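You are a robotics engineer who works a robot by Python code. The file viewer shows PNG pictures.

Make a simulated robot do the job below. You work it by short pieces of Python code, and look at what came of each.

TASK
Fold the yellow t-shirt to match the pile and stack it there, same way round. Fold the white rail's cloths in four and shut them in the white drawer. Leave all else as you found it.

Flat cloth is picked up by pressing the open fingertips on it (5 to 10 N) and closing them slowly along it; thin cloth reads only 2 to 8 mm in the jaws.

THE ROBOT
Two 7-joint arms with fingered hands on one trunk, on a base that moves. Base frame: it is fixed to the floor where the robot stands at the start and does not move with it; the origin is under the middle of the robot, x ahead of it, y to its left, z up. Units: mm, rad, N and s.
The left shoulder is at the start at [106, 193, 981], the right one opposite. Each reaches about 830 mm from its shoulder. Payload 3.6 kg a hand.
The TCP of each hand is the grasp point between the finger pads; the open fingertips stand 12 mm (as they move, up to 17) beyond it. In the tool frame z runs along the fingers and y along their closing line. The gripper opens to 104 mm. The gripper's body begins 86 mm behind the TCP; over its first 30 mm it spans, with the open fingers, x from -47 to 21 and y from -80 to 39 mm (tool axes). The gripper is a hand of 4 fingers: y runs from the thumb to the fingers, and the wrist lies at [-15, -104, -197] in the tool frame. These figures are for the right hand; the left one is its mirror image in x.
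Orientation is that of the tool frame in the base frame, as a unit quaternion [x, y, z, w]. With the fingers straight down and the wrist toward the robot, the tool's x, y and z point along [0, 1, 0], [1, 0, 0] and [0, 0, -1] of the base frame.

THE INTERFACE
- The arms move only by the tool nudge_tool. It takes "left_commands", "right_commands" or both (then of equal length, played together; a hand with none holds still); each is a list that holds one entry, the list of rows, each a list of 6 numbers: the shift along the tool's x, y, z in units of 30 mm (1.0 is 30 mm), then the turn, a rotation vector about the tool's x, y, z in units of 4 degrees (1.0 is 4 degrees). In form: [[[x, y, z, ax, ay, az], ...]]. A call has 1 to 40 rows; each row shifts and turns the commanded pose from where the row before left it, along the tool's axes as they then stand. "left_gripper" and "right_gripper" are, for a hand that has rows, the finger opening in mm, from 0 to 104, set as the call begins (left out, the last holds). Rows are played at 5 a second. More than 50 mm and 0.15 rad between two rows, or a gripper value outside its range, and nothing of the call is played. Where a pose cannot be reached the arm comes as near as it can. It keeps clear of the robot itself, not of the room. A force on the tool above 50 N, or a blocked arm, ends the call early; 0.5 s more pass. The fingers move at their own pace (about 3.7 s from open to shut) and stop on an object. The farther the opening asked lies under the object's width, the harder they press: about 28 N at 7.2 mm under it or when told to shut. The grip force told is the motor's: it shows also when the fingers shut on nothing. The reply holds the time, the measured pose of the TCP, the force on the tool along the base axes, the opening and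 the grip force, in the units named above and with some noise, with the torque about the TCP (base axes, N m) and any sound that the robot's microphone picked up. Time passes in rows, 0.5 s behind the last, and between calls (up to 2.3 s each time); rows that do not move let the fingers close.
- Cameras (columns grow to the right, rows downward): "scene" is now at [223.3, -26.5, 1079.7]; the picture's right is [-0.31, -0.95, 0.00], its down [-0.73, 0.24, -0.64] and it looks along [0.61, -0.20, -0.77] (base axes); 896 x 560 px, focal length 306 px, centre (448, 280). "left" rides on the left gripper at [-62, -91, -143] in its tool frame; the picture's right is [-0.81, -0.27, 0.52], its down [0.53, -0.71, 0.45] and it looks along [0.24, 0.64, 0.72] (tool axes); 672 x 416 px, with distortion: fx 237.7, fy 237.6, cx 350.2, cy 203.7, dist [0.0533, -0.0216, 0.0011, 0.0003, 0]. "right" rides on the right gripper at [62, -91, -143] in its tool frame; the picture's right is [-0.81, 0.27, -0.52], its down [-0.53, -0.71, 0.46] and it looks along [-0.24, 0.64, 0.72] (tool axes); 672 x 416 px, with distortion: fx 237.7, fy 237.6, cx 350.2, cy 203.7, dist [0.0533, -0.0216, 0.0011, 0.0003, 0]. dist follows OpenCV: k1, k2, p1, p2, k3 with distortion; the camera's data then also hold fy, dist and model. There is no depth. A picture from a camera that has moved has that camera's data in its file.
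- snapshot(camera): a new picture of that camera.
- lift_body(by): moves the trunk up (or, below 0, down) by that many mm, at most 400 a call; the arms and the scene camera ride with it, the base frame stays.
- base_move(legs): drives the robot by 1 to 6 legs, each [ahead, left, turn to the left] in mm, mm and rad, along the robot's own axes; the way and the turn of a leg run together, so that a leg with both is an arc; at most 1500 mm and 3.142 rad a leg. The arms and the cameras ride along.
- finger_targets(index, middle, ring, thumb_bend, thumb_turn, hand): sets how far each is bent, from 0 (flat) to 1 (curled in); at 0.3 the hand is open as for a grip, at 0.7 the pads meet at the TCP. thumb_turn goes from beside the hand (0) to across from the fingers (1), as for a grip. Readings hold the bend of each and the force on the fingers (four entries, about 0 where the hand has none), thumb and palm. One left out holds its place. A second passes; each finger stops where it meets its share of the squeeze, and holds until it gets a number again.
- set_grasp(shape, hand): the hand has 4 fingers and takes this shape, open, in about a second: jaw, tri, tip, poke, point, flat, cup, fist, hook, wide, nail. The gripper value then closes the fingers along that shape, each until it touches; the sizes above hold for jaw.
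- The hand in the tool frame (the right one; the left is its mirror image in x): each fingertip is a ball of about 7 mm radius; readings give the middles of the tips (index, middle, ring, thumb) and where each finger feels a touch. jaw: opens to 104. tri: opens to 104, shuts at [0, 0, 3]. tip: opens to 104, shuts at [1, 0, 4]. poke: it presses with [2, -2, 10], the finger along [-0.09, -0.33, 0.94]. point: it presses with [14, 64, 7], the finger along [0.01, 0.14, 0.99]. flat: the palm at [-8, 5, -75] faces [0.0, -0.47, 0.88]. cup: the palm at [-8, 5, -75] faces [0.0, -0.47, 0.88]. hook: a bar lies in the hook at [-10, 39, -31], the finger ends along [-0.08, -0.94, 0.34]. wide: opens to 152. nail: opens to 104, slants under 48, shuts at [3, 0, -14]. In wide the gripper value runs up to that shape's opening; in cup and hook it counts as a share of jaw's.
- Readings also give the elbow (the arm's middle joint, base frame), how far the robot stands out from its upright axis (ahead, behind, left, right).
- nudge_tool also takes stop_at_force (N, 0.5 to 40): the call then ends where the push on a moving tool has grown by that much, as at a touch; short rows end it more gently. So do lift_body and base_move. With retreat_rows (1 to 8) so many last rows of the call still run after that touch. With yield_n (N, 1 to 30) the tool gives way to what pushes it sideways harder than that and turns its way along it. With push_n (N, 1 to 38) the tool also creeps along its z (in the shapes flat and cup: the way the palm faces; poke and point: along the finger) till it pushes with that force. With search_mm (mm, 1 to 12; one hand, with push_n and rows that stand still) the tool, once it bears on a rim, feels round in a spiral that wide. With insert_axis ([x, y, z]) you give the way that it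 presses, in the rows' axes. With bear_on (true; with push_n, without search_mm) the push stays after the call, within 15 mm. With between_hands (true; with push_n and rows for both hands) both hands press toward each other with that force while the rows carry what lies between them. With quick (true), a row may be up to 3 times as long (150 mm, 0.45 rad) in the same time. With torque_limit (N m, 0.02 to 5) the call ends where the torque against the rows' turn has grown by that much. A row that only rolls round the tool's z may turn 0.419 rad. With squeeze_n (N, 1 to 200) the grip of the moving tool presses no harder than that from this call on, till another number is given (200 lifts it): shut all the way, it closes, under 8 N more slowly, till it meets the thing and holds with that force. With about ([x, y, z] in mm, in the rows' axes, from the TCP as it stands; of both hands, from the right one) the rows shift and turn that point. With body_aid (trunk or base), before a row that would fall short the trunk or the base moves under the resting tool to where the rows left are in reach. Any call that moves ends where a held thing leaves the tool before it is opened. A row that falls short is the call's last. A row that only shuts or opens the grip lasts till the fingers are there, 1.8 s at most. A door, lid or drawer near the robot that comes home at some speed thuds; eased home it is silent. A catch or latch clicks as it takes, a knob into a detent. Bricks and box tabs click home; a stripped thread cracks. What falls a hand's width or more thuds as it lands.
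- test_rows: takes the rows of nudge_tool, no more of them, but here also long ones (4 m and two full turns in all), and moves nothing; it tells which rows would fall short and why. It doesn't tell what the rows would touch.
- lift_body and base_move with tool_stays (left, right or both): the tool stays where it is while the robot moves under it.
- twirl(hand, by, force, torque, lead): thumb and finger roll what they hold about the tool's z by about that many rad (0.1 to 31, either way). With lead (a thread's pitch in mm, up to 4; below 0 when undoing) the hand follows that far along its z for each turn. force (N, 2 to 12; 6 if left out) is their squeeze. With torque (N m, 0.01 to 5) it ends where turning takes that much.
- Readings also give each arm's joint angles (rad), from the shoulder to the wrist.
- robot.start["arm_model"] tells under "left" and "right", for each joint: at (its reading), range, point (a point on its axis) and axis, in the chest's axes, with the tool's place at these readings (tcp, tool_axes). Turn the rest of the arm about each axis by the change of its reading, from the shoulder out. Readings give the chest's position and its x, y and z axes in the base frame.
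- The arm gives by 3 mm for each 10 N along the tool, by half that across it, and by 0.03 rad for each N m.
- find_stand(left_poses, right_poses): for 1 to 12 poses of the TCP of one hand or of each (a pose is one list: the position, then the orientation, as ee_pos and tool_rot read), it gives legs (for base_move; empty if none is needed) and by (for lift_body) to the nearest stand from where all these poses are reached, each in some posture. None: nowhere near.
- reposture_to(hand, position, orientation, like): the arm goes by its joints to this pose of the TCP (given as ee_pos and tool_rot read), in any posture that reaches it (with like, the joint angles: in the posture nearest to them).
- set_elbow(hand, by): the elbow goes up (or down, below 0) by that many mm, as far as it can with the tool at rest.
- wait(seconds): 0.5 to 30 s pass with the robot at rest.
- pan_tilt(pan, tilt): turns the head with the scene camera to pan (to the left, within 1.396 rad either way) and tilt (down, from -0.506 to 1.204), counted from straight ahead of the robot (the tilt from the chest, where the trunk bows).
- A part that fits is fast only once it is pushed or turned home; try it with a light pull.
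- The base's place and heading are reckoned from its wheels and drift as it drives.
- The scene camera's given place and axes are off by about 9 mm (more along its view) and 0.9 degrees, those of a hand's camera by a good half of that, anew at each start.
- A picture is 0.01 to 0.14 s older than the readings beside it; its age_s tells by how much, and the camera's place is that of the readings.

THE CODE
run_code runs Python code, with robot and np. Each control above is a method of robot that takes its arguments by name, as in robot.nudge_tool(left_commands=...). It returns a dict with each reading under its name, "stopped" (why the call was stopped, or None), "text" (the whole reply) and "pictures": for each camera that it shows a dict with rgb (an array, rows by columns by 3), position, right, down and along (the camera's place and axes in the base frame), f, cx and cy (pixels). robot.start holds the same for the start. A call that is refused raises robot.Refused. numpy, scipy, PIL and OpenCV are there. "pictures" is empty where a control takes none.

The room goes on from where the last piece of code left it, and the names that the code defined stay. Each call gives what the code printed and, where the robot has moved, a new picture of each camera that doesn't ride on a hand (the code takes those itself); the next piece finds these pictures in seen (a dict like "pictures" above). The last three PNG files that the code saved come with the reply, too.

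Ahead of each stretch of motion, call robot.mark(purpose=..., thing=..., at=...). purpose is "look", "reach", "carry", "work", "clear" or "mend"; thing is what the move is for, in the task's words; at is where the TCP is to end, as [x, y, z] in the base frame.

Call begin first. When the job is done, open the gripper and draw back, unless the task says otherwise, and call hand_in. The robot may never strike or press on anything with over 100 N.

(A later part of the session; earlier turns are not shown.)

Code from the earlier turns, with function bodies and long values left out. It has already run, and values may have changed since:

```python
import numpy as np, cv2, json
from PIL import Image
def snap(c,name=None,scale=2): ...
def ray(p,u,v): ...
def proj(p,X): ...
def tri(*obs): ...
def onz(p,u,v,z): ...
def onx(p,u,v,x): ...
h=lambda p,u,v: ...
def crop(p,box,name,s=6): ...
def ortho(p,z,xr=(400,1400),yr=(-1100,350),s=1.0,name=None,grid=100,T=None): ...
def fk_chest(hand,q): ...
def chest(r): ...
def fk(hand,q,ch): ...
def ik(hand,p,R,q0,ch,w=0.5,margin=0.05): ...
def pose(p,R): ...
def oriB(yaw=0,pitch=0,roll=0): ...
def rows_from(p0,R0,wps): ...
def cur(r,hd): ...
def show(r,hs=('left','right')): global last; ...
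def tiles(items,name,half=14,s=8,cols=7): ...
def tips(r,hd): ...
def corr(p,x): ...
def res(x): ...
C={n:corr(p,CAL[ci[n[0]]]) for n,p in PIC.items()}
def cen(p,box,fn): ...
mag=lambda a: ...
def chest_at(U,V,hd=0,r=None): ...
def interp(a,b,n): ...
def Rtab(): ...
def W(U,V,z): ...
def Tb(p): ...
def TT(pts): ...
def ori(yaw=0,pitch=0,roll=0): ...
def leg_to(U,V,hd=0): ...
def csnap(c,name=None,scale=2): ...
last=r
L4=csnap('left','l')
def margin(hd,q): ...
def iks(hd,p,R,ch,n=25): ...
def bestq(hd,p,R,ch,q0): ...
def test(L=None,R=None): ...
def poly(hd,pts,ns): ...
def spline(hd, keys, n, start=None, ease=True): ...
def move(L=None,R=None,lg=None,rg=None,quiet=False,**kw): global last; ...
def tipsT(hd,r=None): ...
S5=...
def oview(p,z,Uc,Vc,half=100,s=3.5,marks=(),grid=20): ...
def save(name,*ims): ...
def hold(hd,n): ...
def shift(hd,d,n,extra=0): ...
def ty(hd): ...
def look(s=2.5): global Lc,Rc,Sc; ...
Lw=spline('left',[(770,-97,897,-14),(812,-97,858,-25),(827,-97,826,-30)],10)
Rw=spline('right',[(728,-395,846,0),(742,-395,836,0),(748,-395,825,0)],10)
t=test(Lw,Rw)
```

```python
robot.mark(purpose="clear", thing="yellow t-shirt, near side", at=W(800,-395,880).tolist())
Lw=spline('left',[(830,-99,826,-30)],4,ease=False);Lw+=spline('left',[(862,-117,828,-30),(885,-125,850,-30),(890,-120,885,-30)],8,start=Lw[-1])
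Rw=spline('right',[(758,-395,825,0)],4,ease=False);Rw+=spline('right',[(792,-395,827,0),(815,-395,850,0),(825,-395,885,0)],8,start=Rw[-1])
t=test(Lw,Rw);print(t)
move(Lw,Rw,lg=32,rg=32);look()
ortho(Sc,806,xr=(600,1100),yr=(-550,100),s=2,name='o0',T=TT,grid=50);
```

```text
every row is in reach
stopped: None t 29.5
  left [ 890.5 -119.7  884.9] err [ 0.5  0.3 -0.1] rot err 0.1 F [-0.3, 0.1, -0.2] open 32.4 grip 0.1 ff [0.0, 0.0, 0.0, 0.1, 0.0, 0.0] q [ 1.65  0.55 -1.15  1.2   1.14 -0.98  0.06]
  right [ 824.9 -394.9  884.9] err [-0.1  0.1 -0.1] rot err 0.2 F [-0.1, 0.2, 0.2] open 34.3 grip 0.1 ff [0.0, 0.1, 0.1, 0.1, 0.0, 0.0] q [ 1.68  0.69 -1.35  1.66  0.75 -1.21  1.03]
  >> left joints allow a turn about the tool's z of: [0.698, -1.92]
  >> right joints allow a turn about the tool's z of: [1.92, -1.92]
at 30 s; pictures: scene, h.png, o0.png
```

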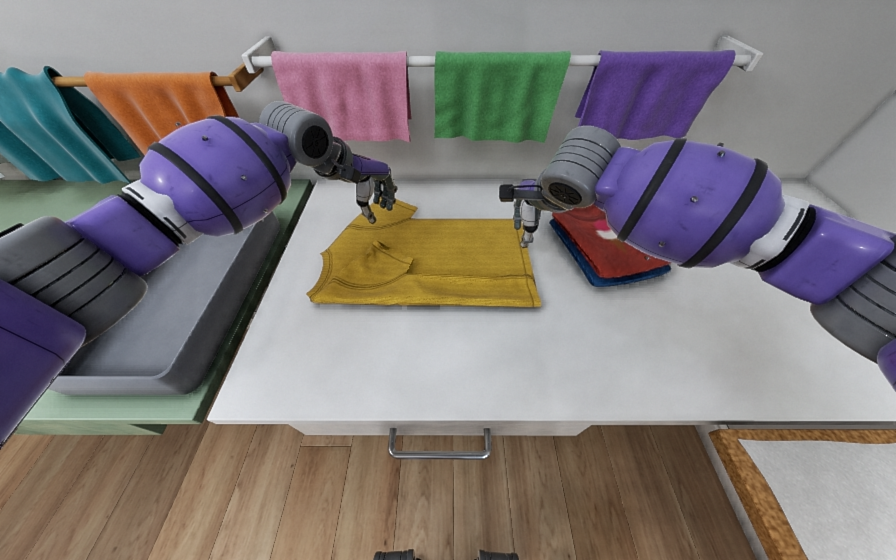

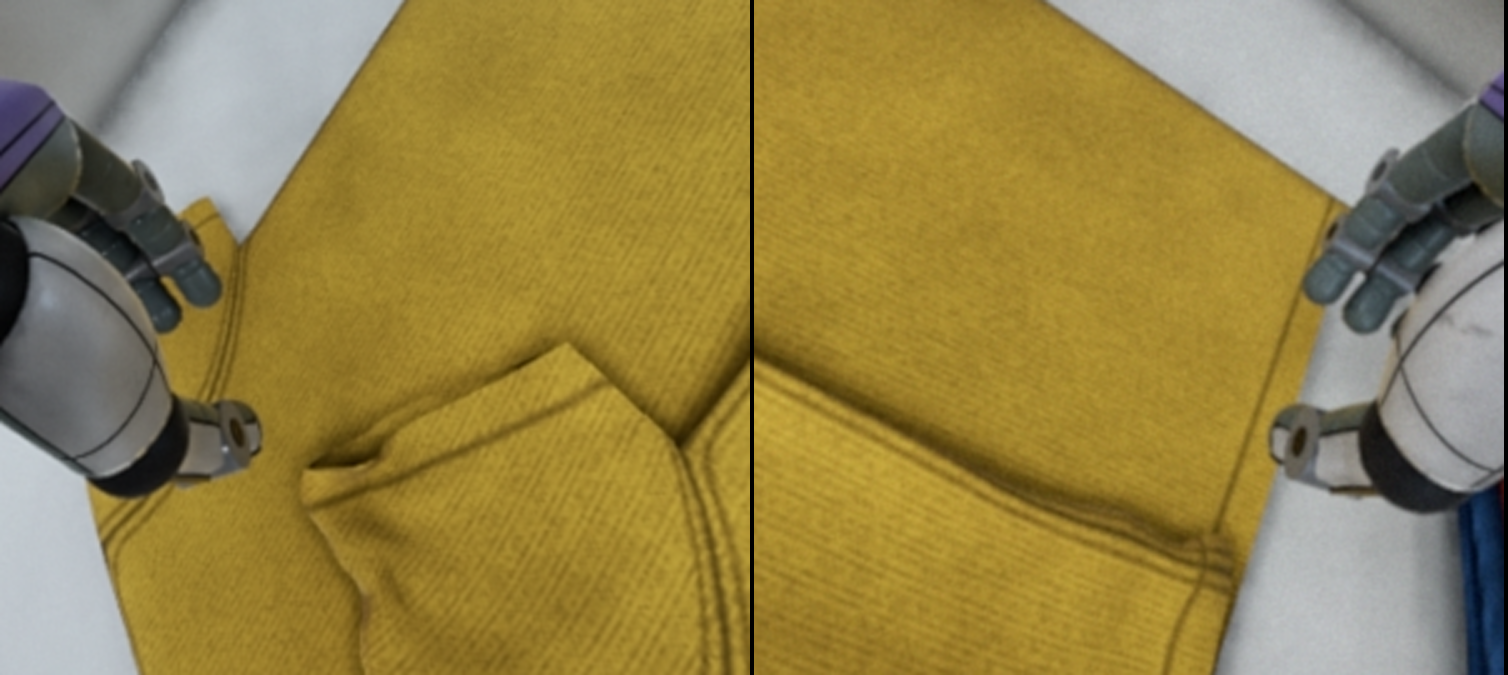

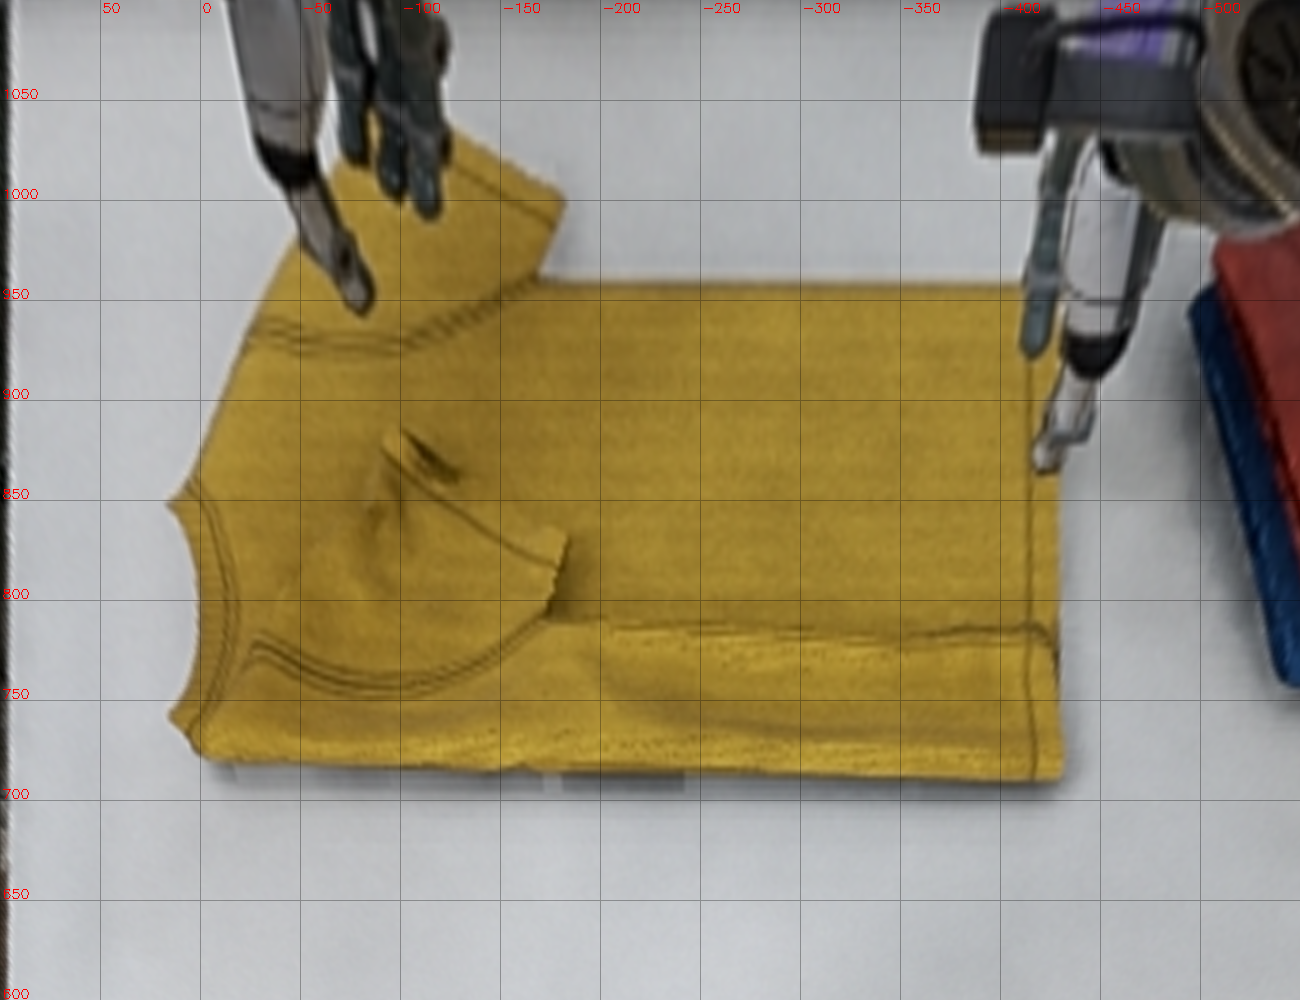

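```python
p0,R0t=cur(robot.start,'right')
def side(p,xt):
    ys=np.arange(-220,110,0.5);zs=np.arange(-280,30,0.5)
    Z,Y=np.meshgrid(zs,ys,indexing='ij')
    pts=np.stack([np.full(Y.size,xt),Y.ravel(),Z.ravel()],1)@R0t.T+p0
    uv=proj(p,pts).astype(np.float32)
    im=cv2.remap(p['rgb'],uv[:,0].reshape(Y.shape),uv[:,1].reshape(Y.shape),cv2.INTER_CUBIC)
    for y in range(-200,101,50):
        cv2.line(im,(int((y+220)*2),0),(int((y+220)*2),620),(255,0,0),1);cv2.putText(im,str(y),(int((y+220)*2)+2,12),0,0.45,(255,0,0),1)
    for z in range(-250,1,50):
        cv2.line(im,(0,int((z+280)*2)),(660,int((z+280)*2)),(255,0,0),1);cv2.putText(im,str(z),(2,int((z+280)*2)-2),0,0.45,(255,0,0),1)
    return im
save('o0',side(C['S1'],5),side(C['S0'],5))
# rail: front view on plane U=const
def front(p,U,Vr=(-850,150),zr=(900,1180),s=1.5,grid=50):
    vs=np.arange(Vr[1],Vr[0],-1/s);zs=np.arange(zr[1],zr[0],-1/s)
    Z,V=np.meshgrid(zs,vs,indexing='ij')
    pts=TT(np.stack([np.full(V.size,U),V.ravel(),Z.ravel()],1))
    uv=proj(p,pts).astype(np.float32);dep=(pts-p['position'])@p['along'];uv[dep/np.linalg.norm(pts-p['position'],axis=1)<0.42]=-10
    im=cv2.remap(p['rgb'],uv[:,0].reshape(V.shape),uv[:,1].reshape(V.shape),cv2.INTER_CUBIC);ov=im.copy()
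    for v in range(int(np.ceil(Vr[0]/grid))*grid,Vr[1],grid): cv2.line(ov,(int((Vr[1]-v)*s),0),(int((Vr[1]-v)*s),im.shape[0]),(0,0,0),1)
    for z in range(int(np.ceil(zr[0]/grid))*grid,zr[1],grid): cv2.line(ov,(0,int((zr[1]-z)*s)),(im.shape[1],int((zr[1]-z)*s)),(0,0,0),1)
    im=cv2.addWeighted(ov,.3,im,.7,0)
    for v in range(int(np.ceil(Vr[0]/grid))*grid,Vr[1],grid): cv2.putText(im,str(v),(int((Vr[1]-v)*s)+2,12),0,0.4,(255,0,0),1)
    for z in range(int(np.ceil(zr[0]/grid))*grid,zr[1],grid): cv2.putText(im,str(z),(2,int((zr[1]-z)*s)-2),0,0.4,(255,0,0),1)
    return im
Image.fromarray(np.vstack([front(p,1035) for p in (C['S1'],S5,L4)])).save('o1.png')
```

```text
at 30 s; pictures: o0.png, o1.png
```

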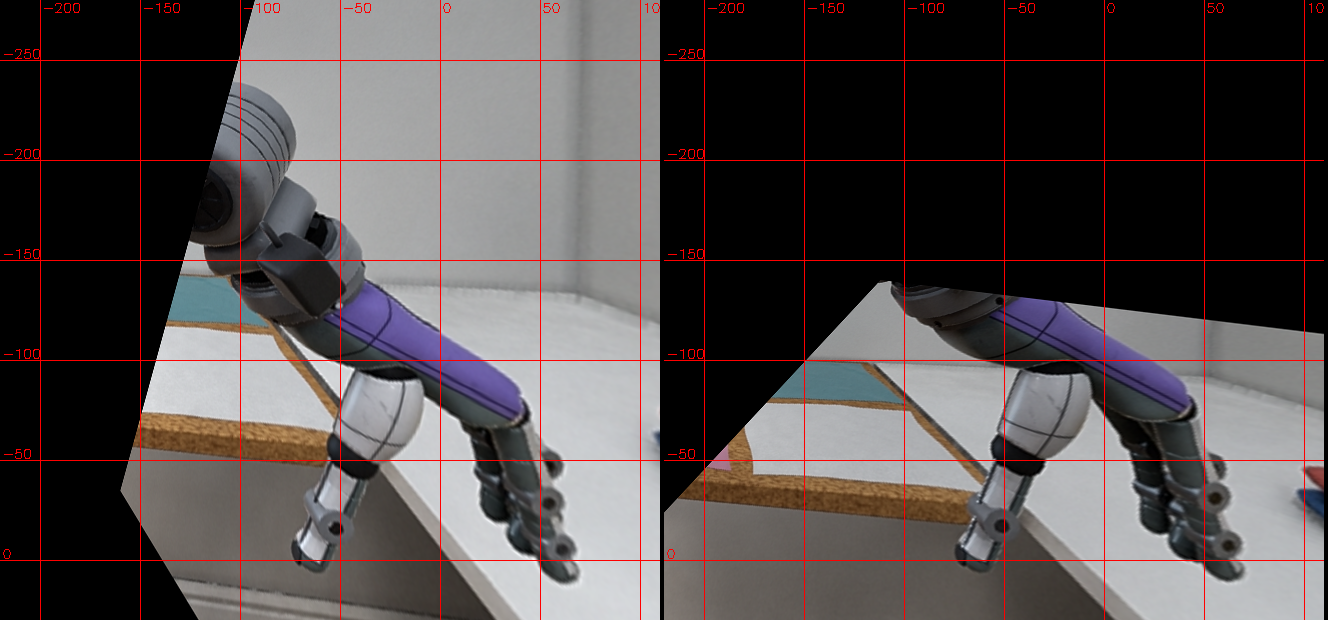

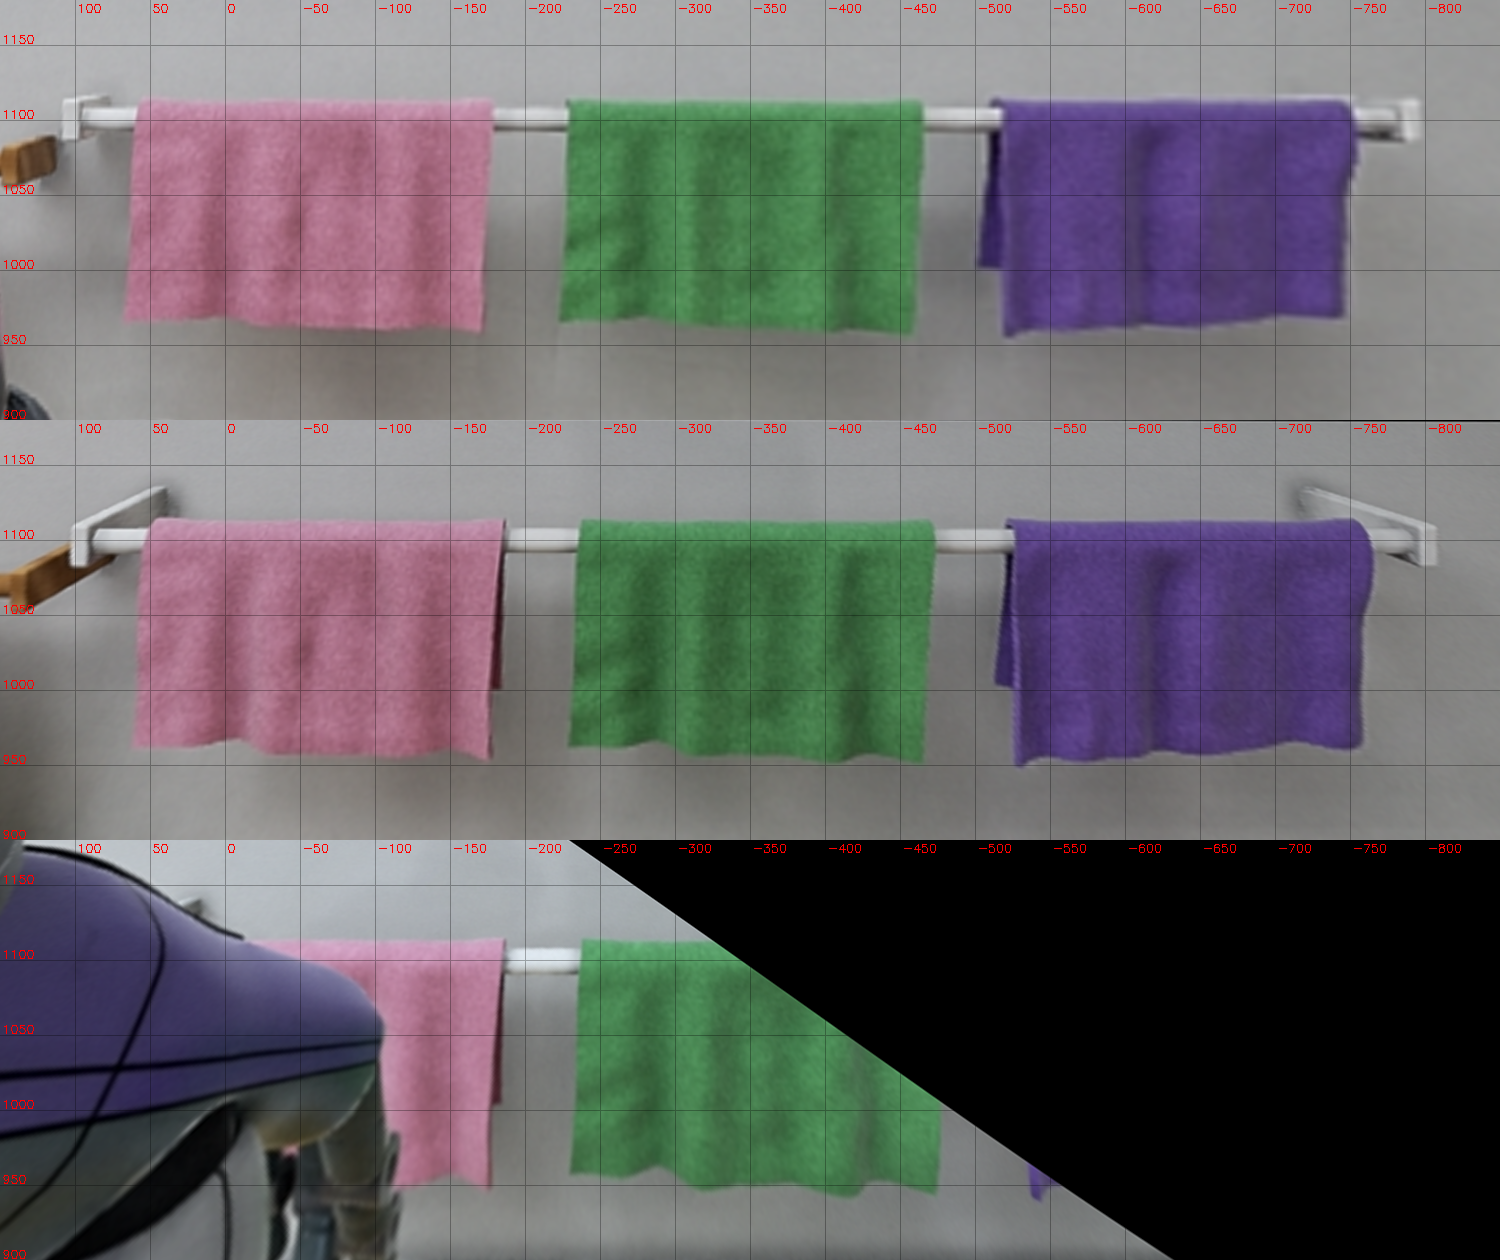

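```python
robot.mark(purpose="reach", thing="yellow t-shirt, far sleeve and far hem corner", at=W(1028,-110,835).tolist())
lg=leg_to(328,-215);print(lg)
r=robot.base_move(legs=[lg],tool_stays='both');show(r)
print(Tb(list(r['robot x, y, heading'][:2])+[0]))
look()
ortho(Sc,802,xr=(480,1150),yr=(-550,130),s=2,name='o0',T=TT,grid=50);
```

```text
[115.94687850866401, 33.56324607888511, 0.006526927786847547]
stopped: None t 33.0
left T [ 892.8 -120.4  884.4] F [-0.1, 0.0, 0.0] open 32.2 grip 0.0 ff [0.1, 0.1, 0.0, 0.1, 0.0, 0.0] elbow [ 625.   166.1 1063. ] q [1.532, 0.75, -1.185, 1.812, 0.911, -1.094, 0.51]
right T [ 825.7 -395.7  885. ] F [0.0, -0.1, 0.0] open 34.3 grip 0.0 ff [0.0, 0.0, 0.1, 0.0, 0.0, 0.1] elbow [ 575.9 -660.1 1095. ] q [1.58, 1.007, -1.353, 2.173, 0.665, -1.309, 1.229]
   trunk travel left (down, up): [-409.0, 127.0]
   robot x, y, heading: [365.8, -161.6, 0.166]
   stands out: [620.0, 260.0, 460.0, 510.0]
   chest position: [417.3, -152.0, 1185.2]
   chest axes: [[0.8751, 0.1443, -0.4618], [-0.1627, 0.9867, 0.0001], [0.4557, 0.0751, 0.887]]
   head pan, tilt: [0.0, 0.902]
[ 334.1 -219.8    0. ]
at 33 s; pictures: scene, h.png, o0.png
```

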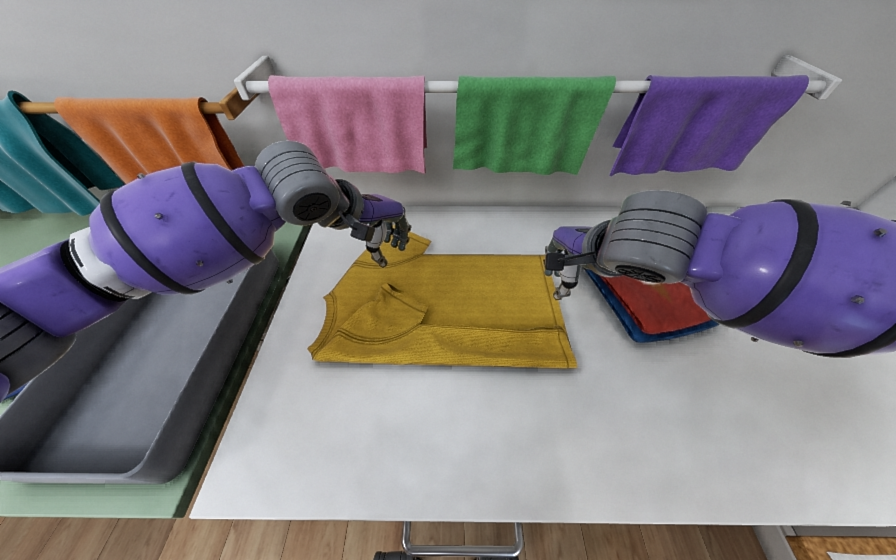

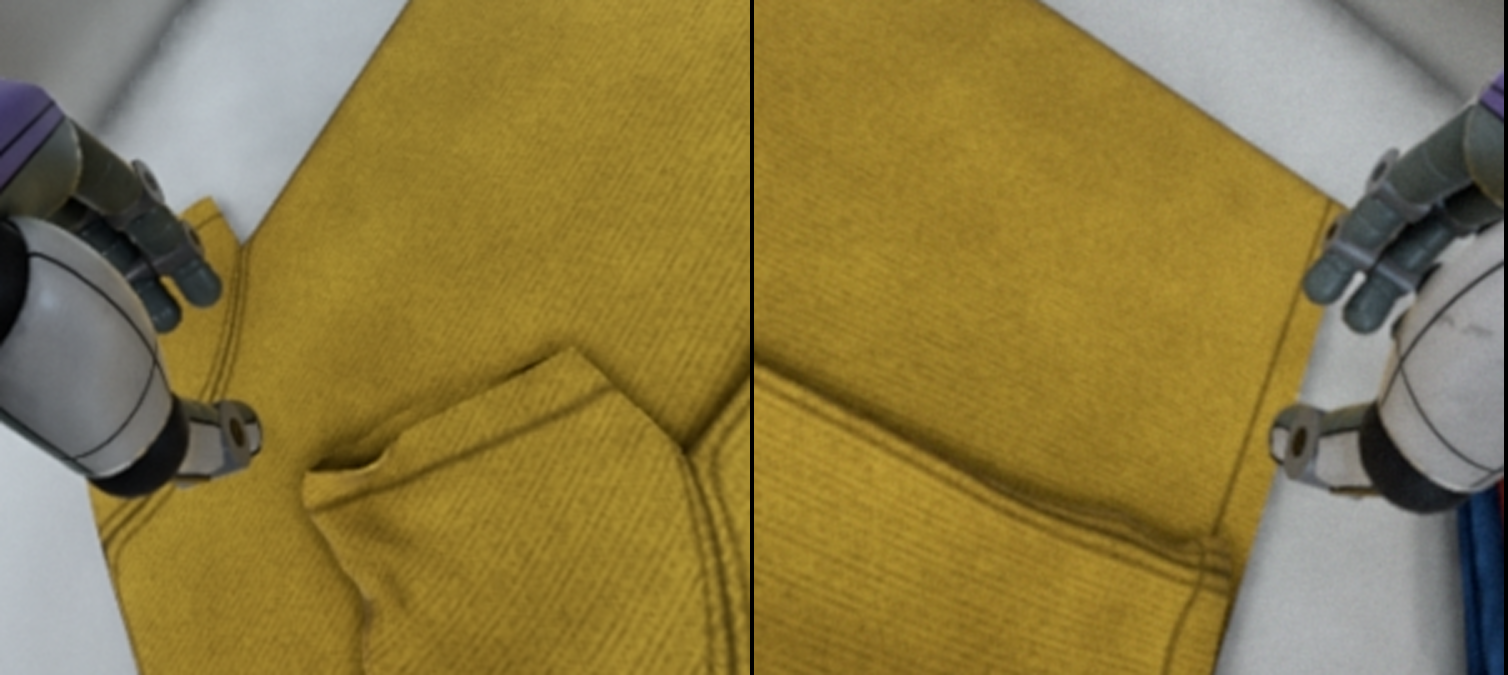

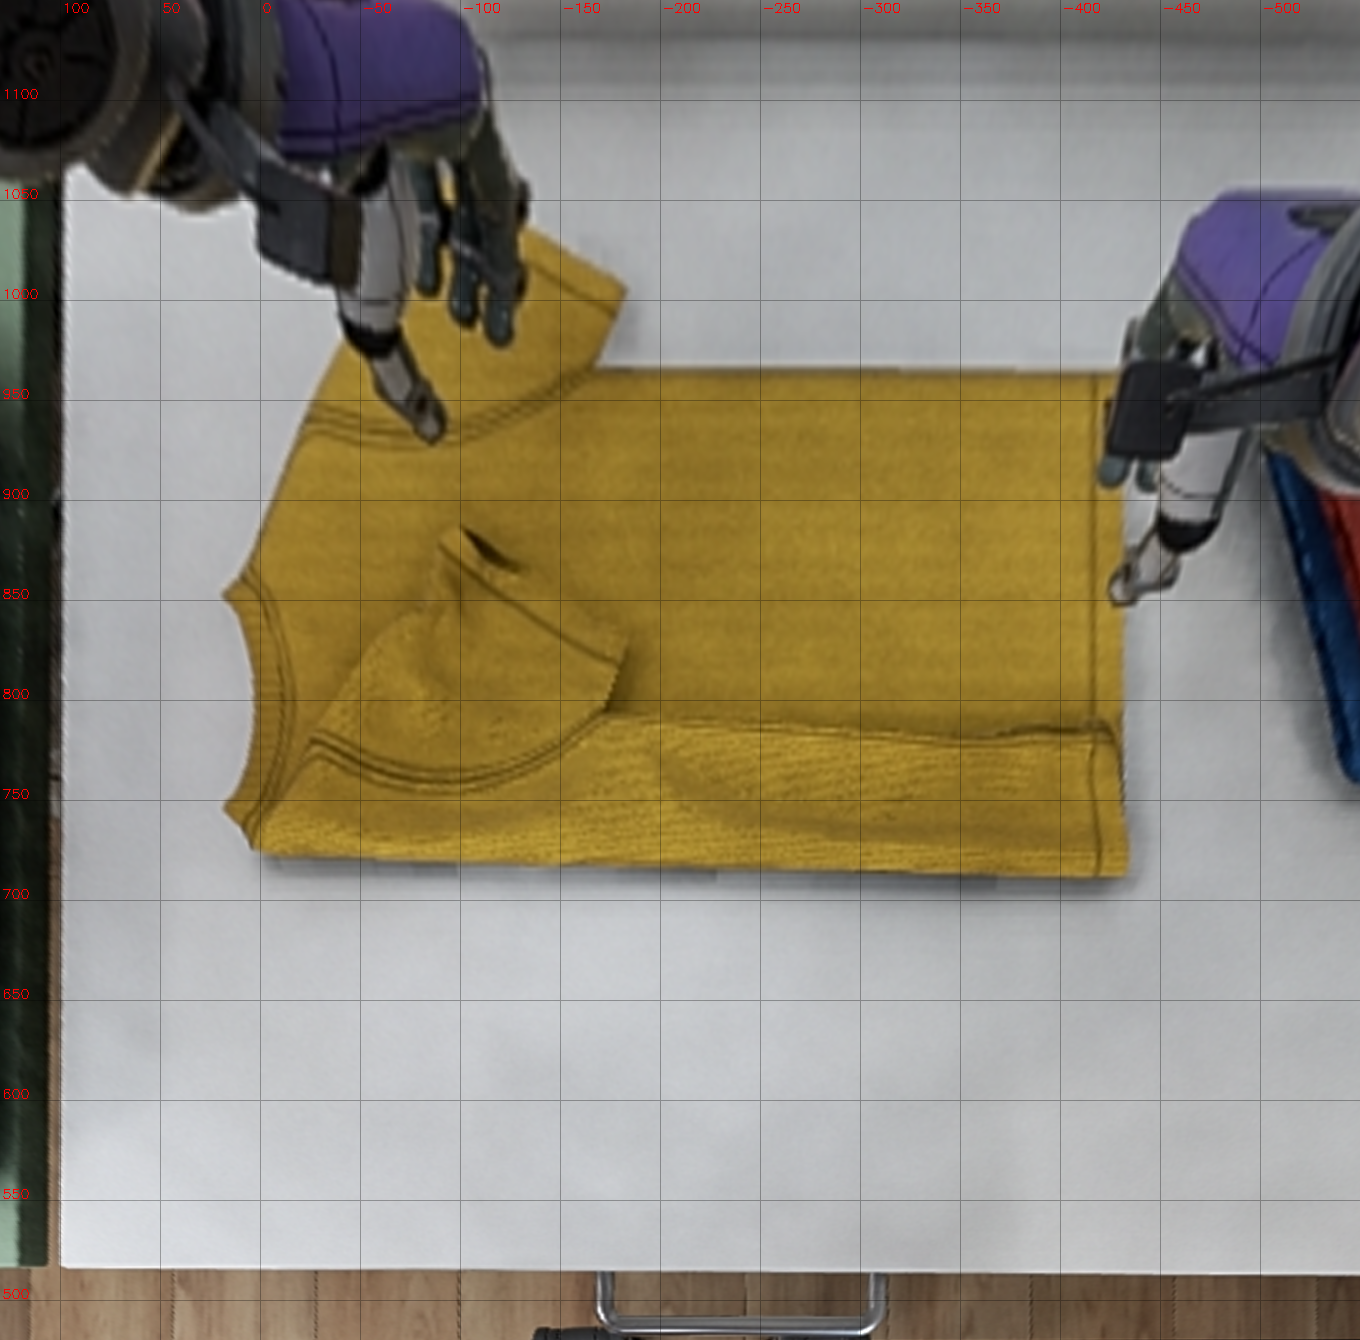

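```python
Lw=spline('left',[(960,-115,848,-31),(1029,-111,826,-31)],9)
Rw=spline('right',[(890,-397,850,0),(948,-397,826,0)],9)
t=test(Lw,Rw);print(t)
if t.startswith('every'):
    move(Lw,Rw);look()
    save('o0',oview(Lc,802,1000,-120,marks=tipsT('left')),oview(Rc,802,940,-380,marks=tipsT('right')))
```

```text
every row is in reach
stopped: None t 35.3
  left [1029.  -110.5  825.4] err [ 0.   0.5 -0.6] rot err 0.2 F [-0.2, -0.1, 0.2] open 32.2 grip 0.1 ff [0.0, 0.0, 0.0, 0.0, 0.1, 0.0] q [ 1.6   0.38 -1.16  0.92  1.16 -0.86 -0.09]
  right [ 947.8 -396.6  826.2] err [-0.2  0.4  0.2] rot err 0.2 F [-0.2, 0.0, 0.0] open 34.3 grip 0.0 ff [0.0, 0.0, 0.0, 0.0, 0.0, 0.1] q [ 1.58  0.74 -1.38  1.57  0.7  -1.04  1.  ]
  >> left joints allow a turn about the tool's z of: [0.349, -1.571]
  >> right joints allow a turn about the tool's z of: [1.92, -1.571]
at 35 s; pictures: scene, h.png, o0.png
```

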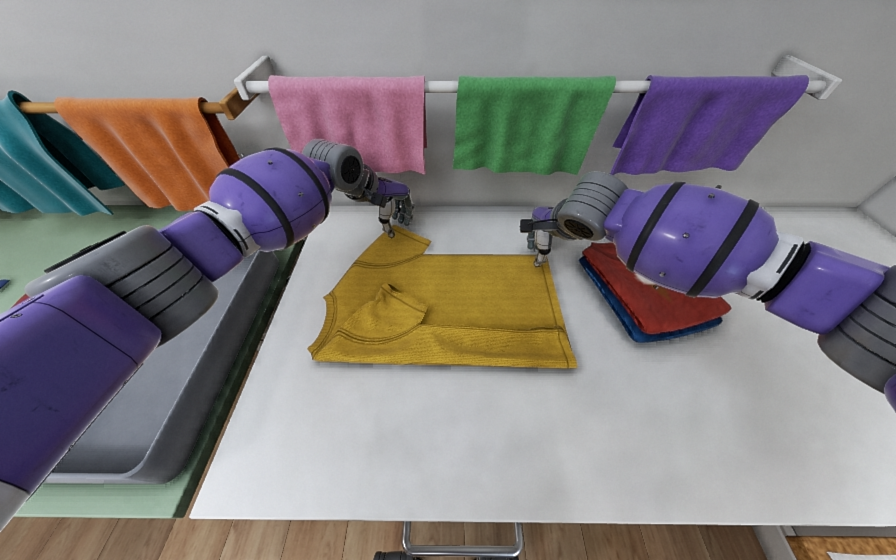

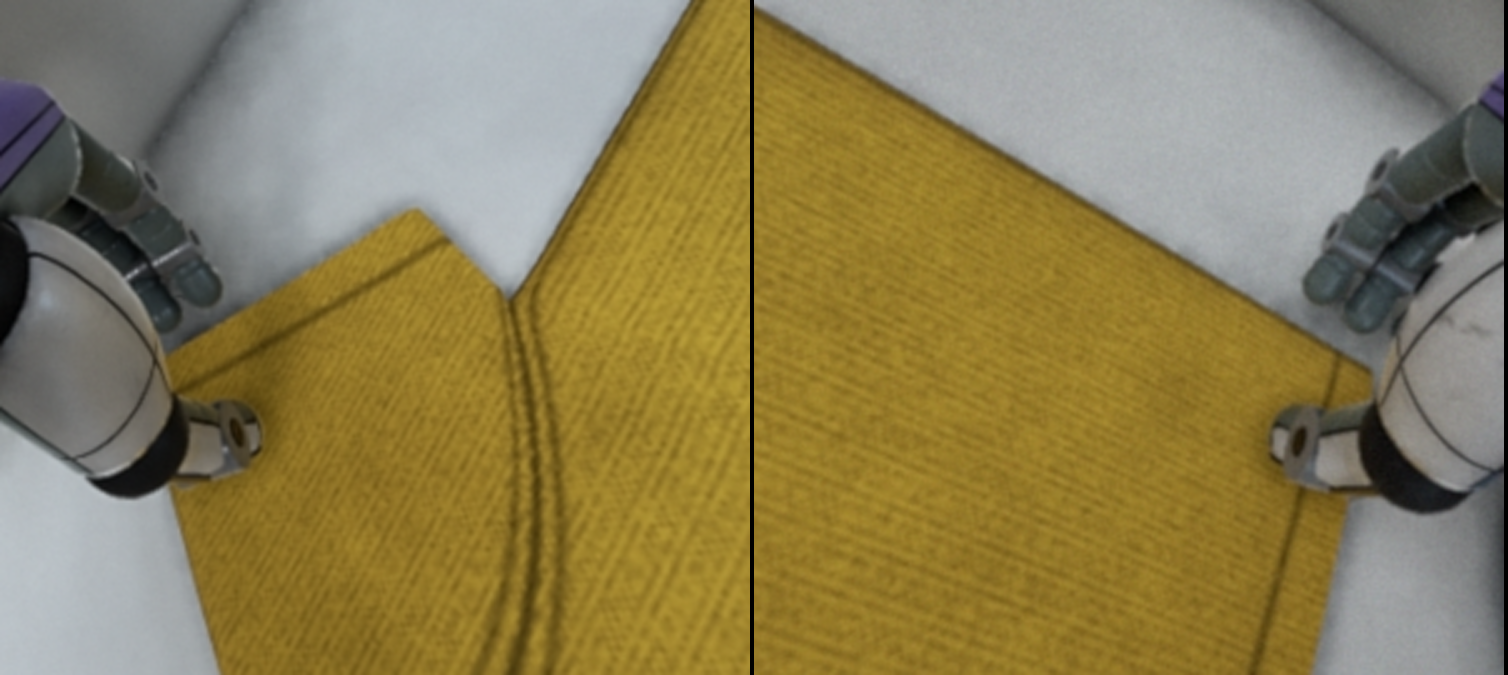

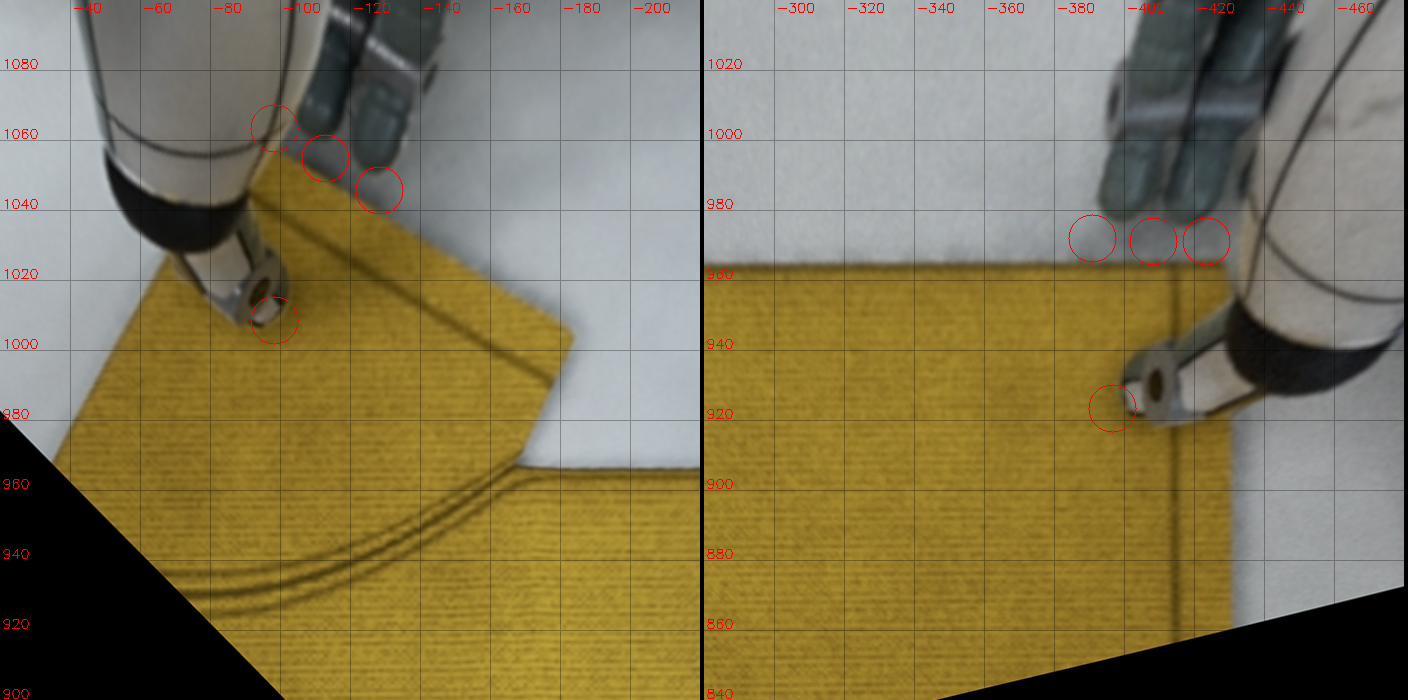

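```python
move(shift('left',[0,0,-6],2,5),shift('right',[0,0,-6],2,5),push_n=6)
if last['stopped'] is None:
    move(shift('left',-ty('left')*14,5,4),shift('right',-ty('right')*14,5,4),lg=0,rg=0,push_n=6)
    look()
    print(tipsT('left'),tipsT('right'))
```

```text
stopped: None t 36.8
  left [1028.8 -111.1  813.3] err [-0.2 -0.6 -6.1] rot err 0.1 F [-0.3, 0.5, 6.5] open 32.9 grip 0.1 ff [0.0, 0.0, 0.1, 0.0, 0.2, 0.1] q [ 1.59  0.36 -1.15  0.88  1.16 -0.83 -0.11]
  right [ 947.8 -396.4  814.1] err [ 0.   0.2 -6.1] rot err 0.1 F [-0.7, -0.1, 7.4] open 32.0 grip 0.1 ff [0.0, 0.0, 0.0, 0.1, 0.0, 0.0] q [ 1.56  0.72 -1.38  1.54  0.68 -1.02  1.  ]
  >> left joints allow a turn about the tool's z of: [0.349, -1.396]
  >> right joints allow a turn about the tool's z of: [1.92, -1.571]
stopped: None t 39.2
  left [1017.2 -104.1  813.6] err [ 0.5 -0.2  0.3] rot err 0.2 F [-0.9, 0.2, 4.6] open 0.0 grip 28.7 ff [0.1, 0.1, 0.0, 0.1, 0.0, 0.0] q [ 1.56  0.42 -1.16  0.99  1.13 -0.84 -0.05]
  right [ 933.8 -395.7  814.5] err [0.  0.6 0.3] rot err 0.3 F [-1.4, 1.1, 4.4] open 0.0 grip 28.2 ff [0.0, 0.0, 0.0, 0.1, 0.0, 0.0] q [ 1.54  0.76 -1.37  1.62  0.65 -1.04  1.04]
  >> left joints allow a turn about the tool's z of: [0.524, -1.571]
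  >> right joints allow a turn about the tool's z of: [2.094, -1.745]
[[1017.4 -112.2  808.3]
 [1025.4  -98.2  808.8]
 [1030.8  -79.9  813.3]
 [1010.4 -100.1  810.6]] [[ 940.8 -388.8  810.4]
 [ 936.5 -408.   811.6]
 [ 932.7 -422.4  814. ]
 [ 929.2 -395.1  810.9]]
at 39 s; pictures: scene, h.png
```

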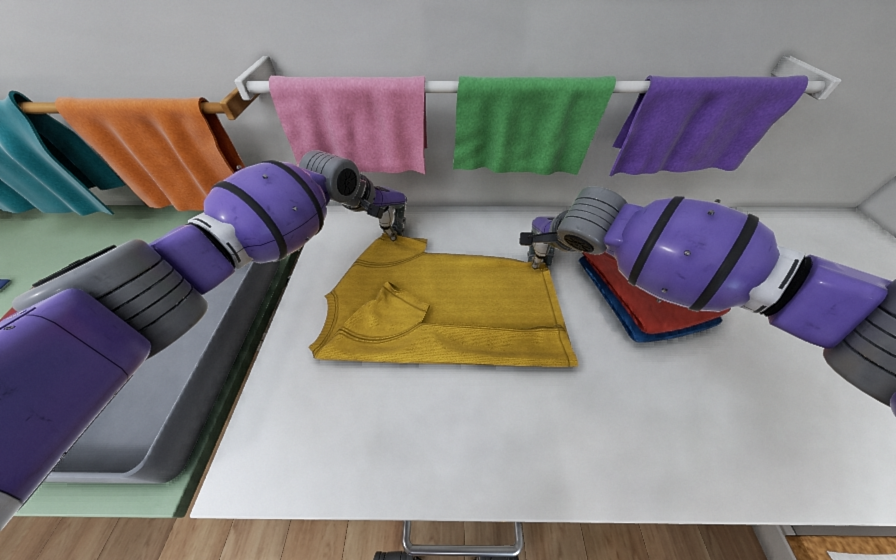

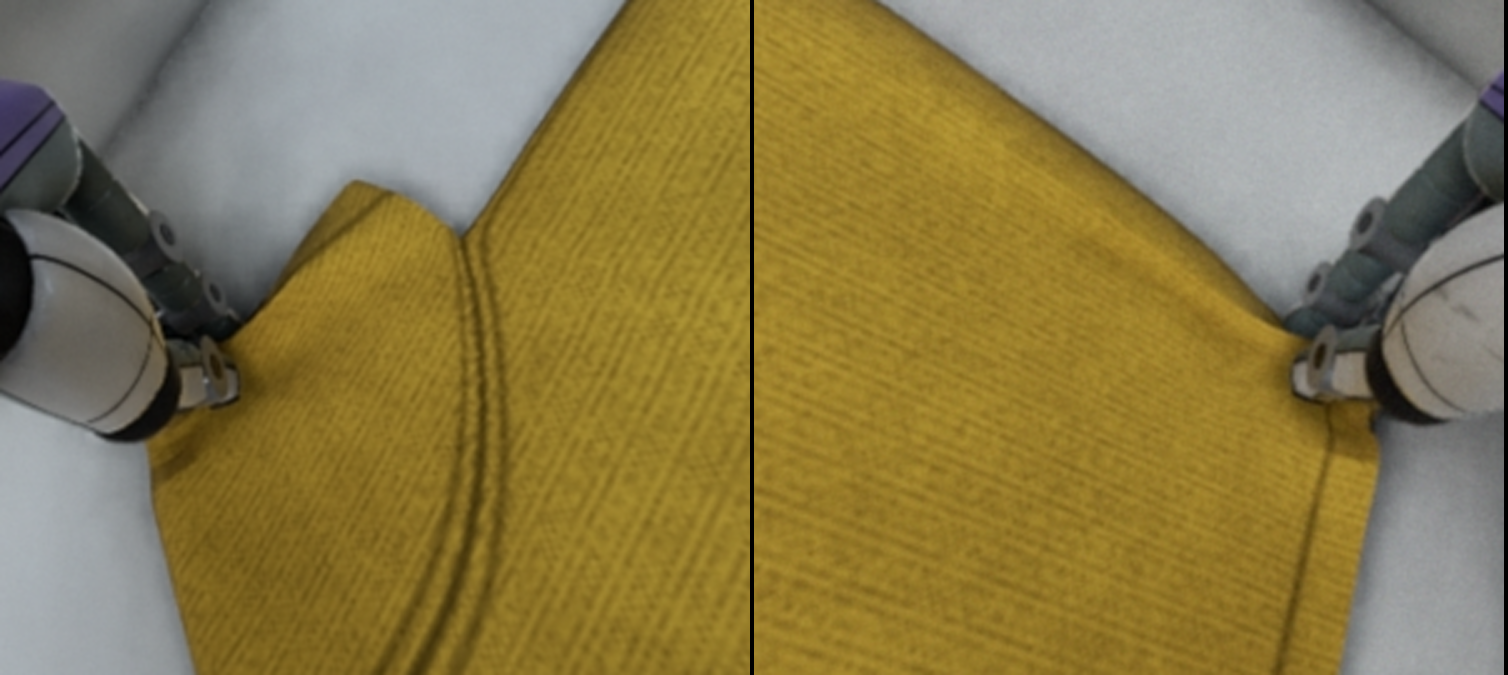

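```python
robot.mark(purpose="work", thing="yellow t-shirt, fold the far side in", at=W(805,-104,836).tolist())
Lw=spline('left',[(997,-104,838,-27),(958,-104,878,-14),(908,-104,906,0),(852,-104,888,14),(818,-104,858,23),(804,-104,834,26)],18)
Rw=spline('right',[(930,-396,829,0),(915,-396,846,0),(893,-396,854,0),(870,-396,847,0),(857,-396,837,0),(851,-396,826,0)],18)
t=test(Lw,Rw);print(t)
if t.startswith('every'):
    move(Lw,Rw);look()
    ortho(Sc,808,xr=(600,1100),yr=(-550,100),s=2,name='o0',T=TT,grid=50)
    save('o1',oview(Lc,808,830,-110,half=130,s=2.7),oview(Rc,808,830,-340,half=130,s=2.7))
```

```text
every row is in reach
stopped: None t 43.2
  left [ 804.  -102.5  832.3] err [ 0.   1.5 -1.7] rot err 0.4 F [0.1, 0.3, 0.2] open 0.0 grip 27.7 ff [0.0, 0.1, 0.1, 0.0, 0.0, 0.0] q [ 1.3   0.64 -1.23  2.1   0.34 -1.81  1.63]
  right [ 850.9 -397.6  822.9] err [-0.1 -1.6 -3.1] rot err 0.3 F [-0.2, 0.2, 0.5] open 0.0 grip 28.0 ff [0.0, 0.0, 0.0, 0.0, 0.0, 0.1] q [ 1.47  0.93 -1.38  1.99  0.54 -1.17  1.2 ]
  >> left joints allow a turn about the tool's z of: [4.538, -1.222]
  >> right joints allow a turn about the tool's z of: [2.094, -3.665]
at 44 s; pictures: scene, h.png, o0.png, o1.png
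```

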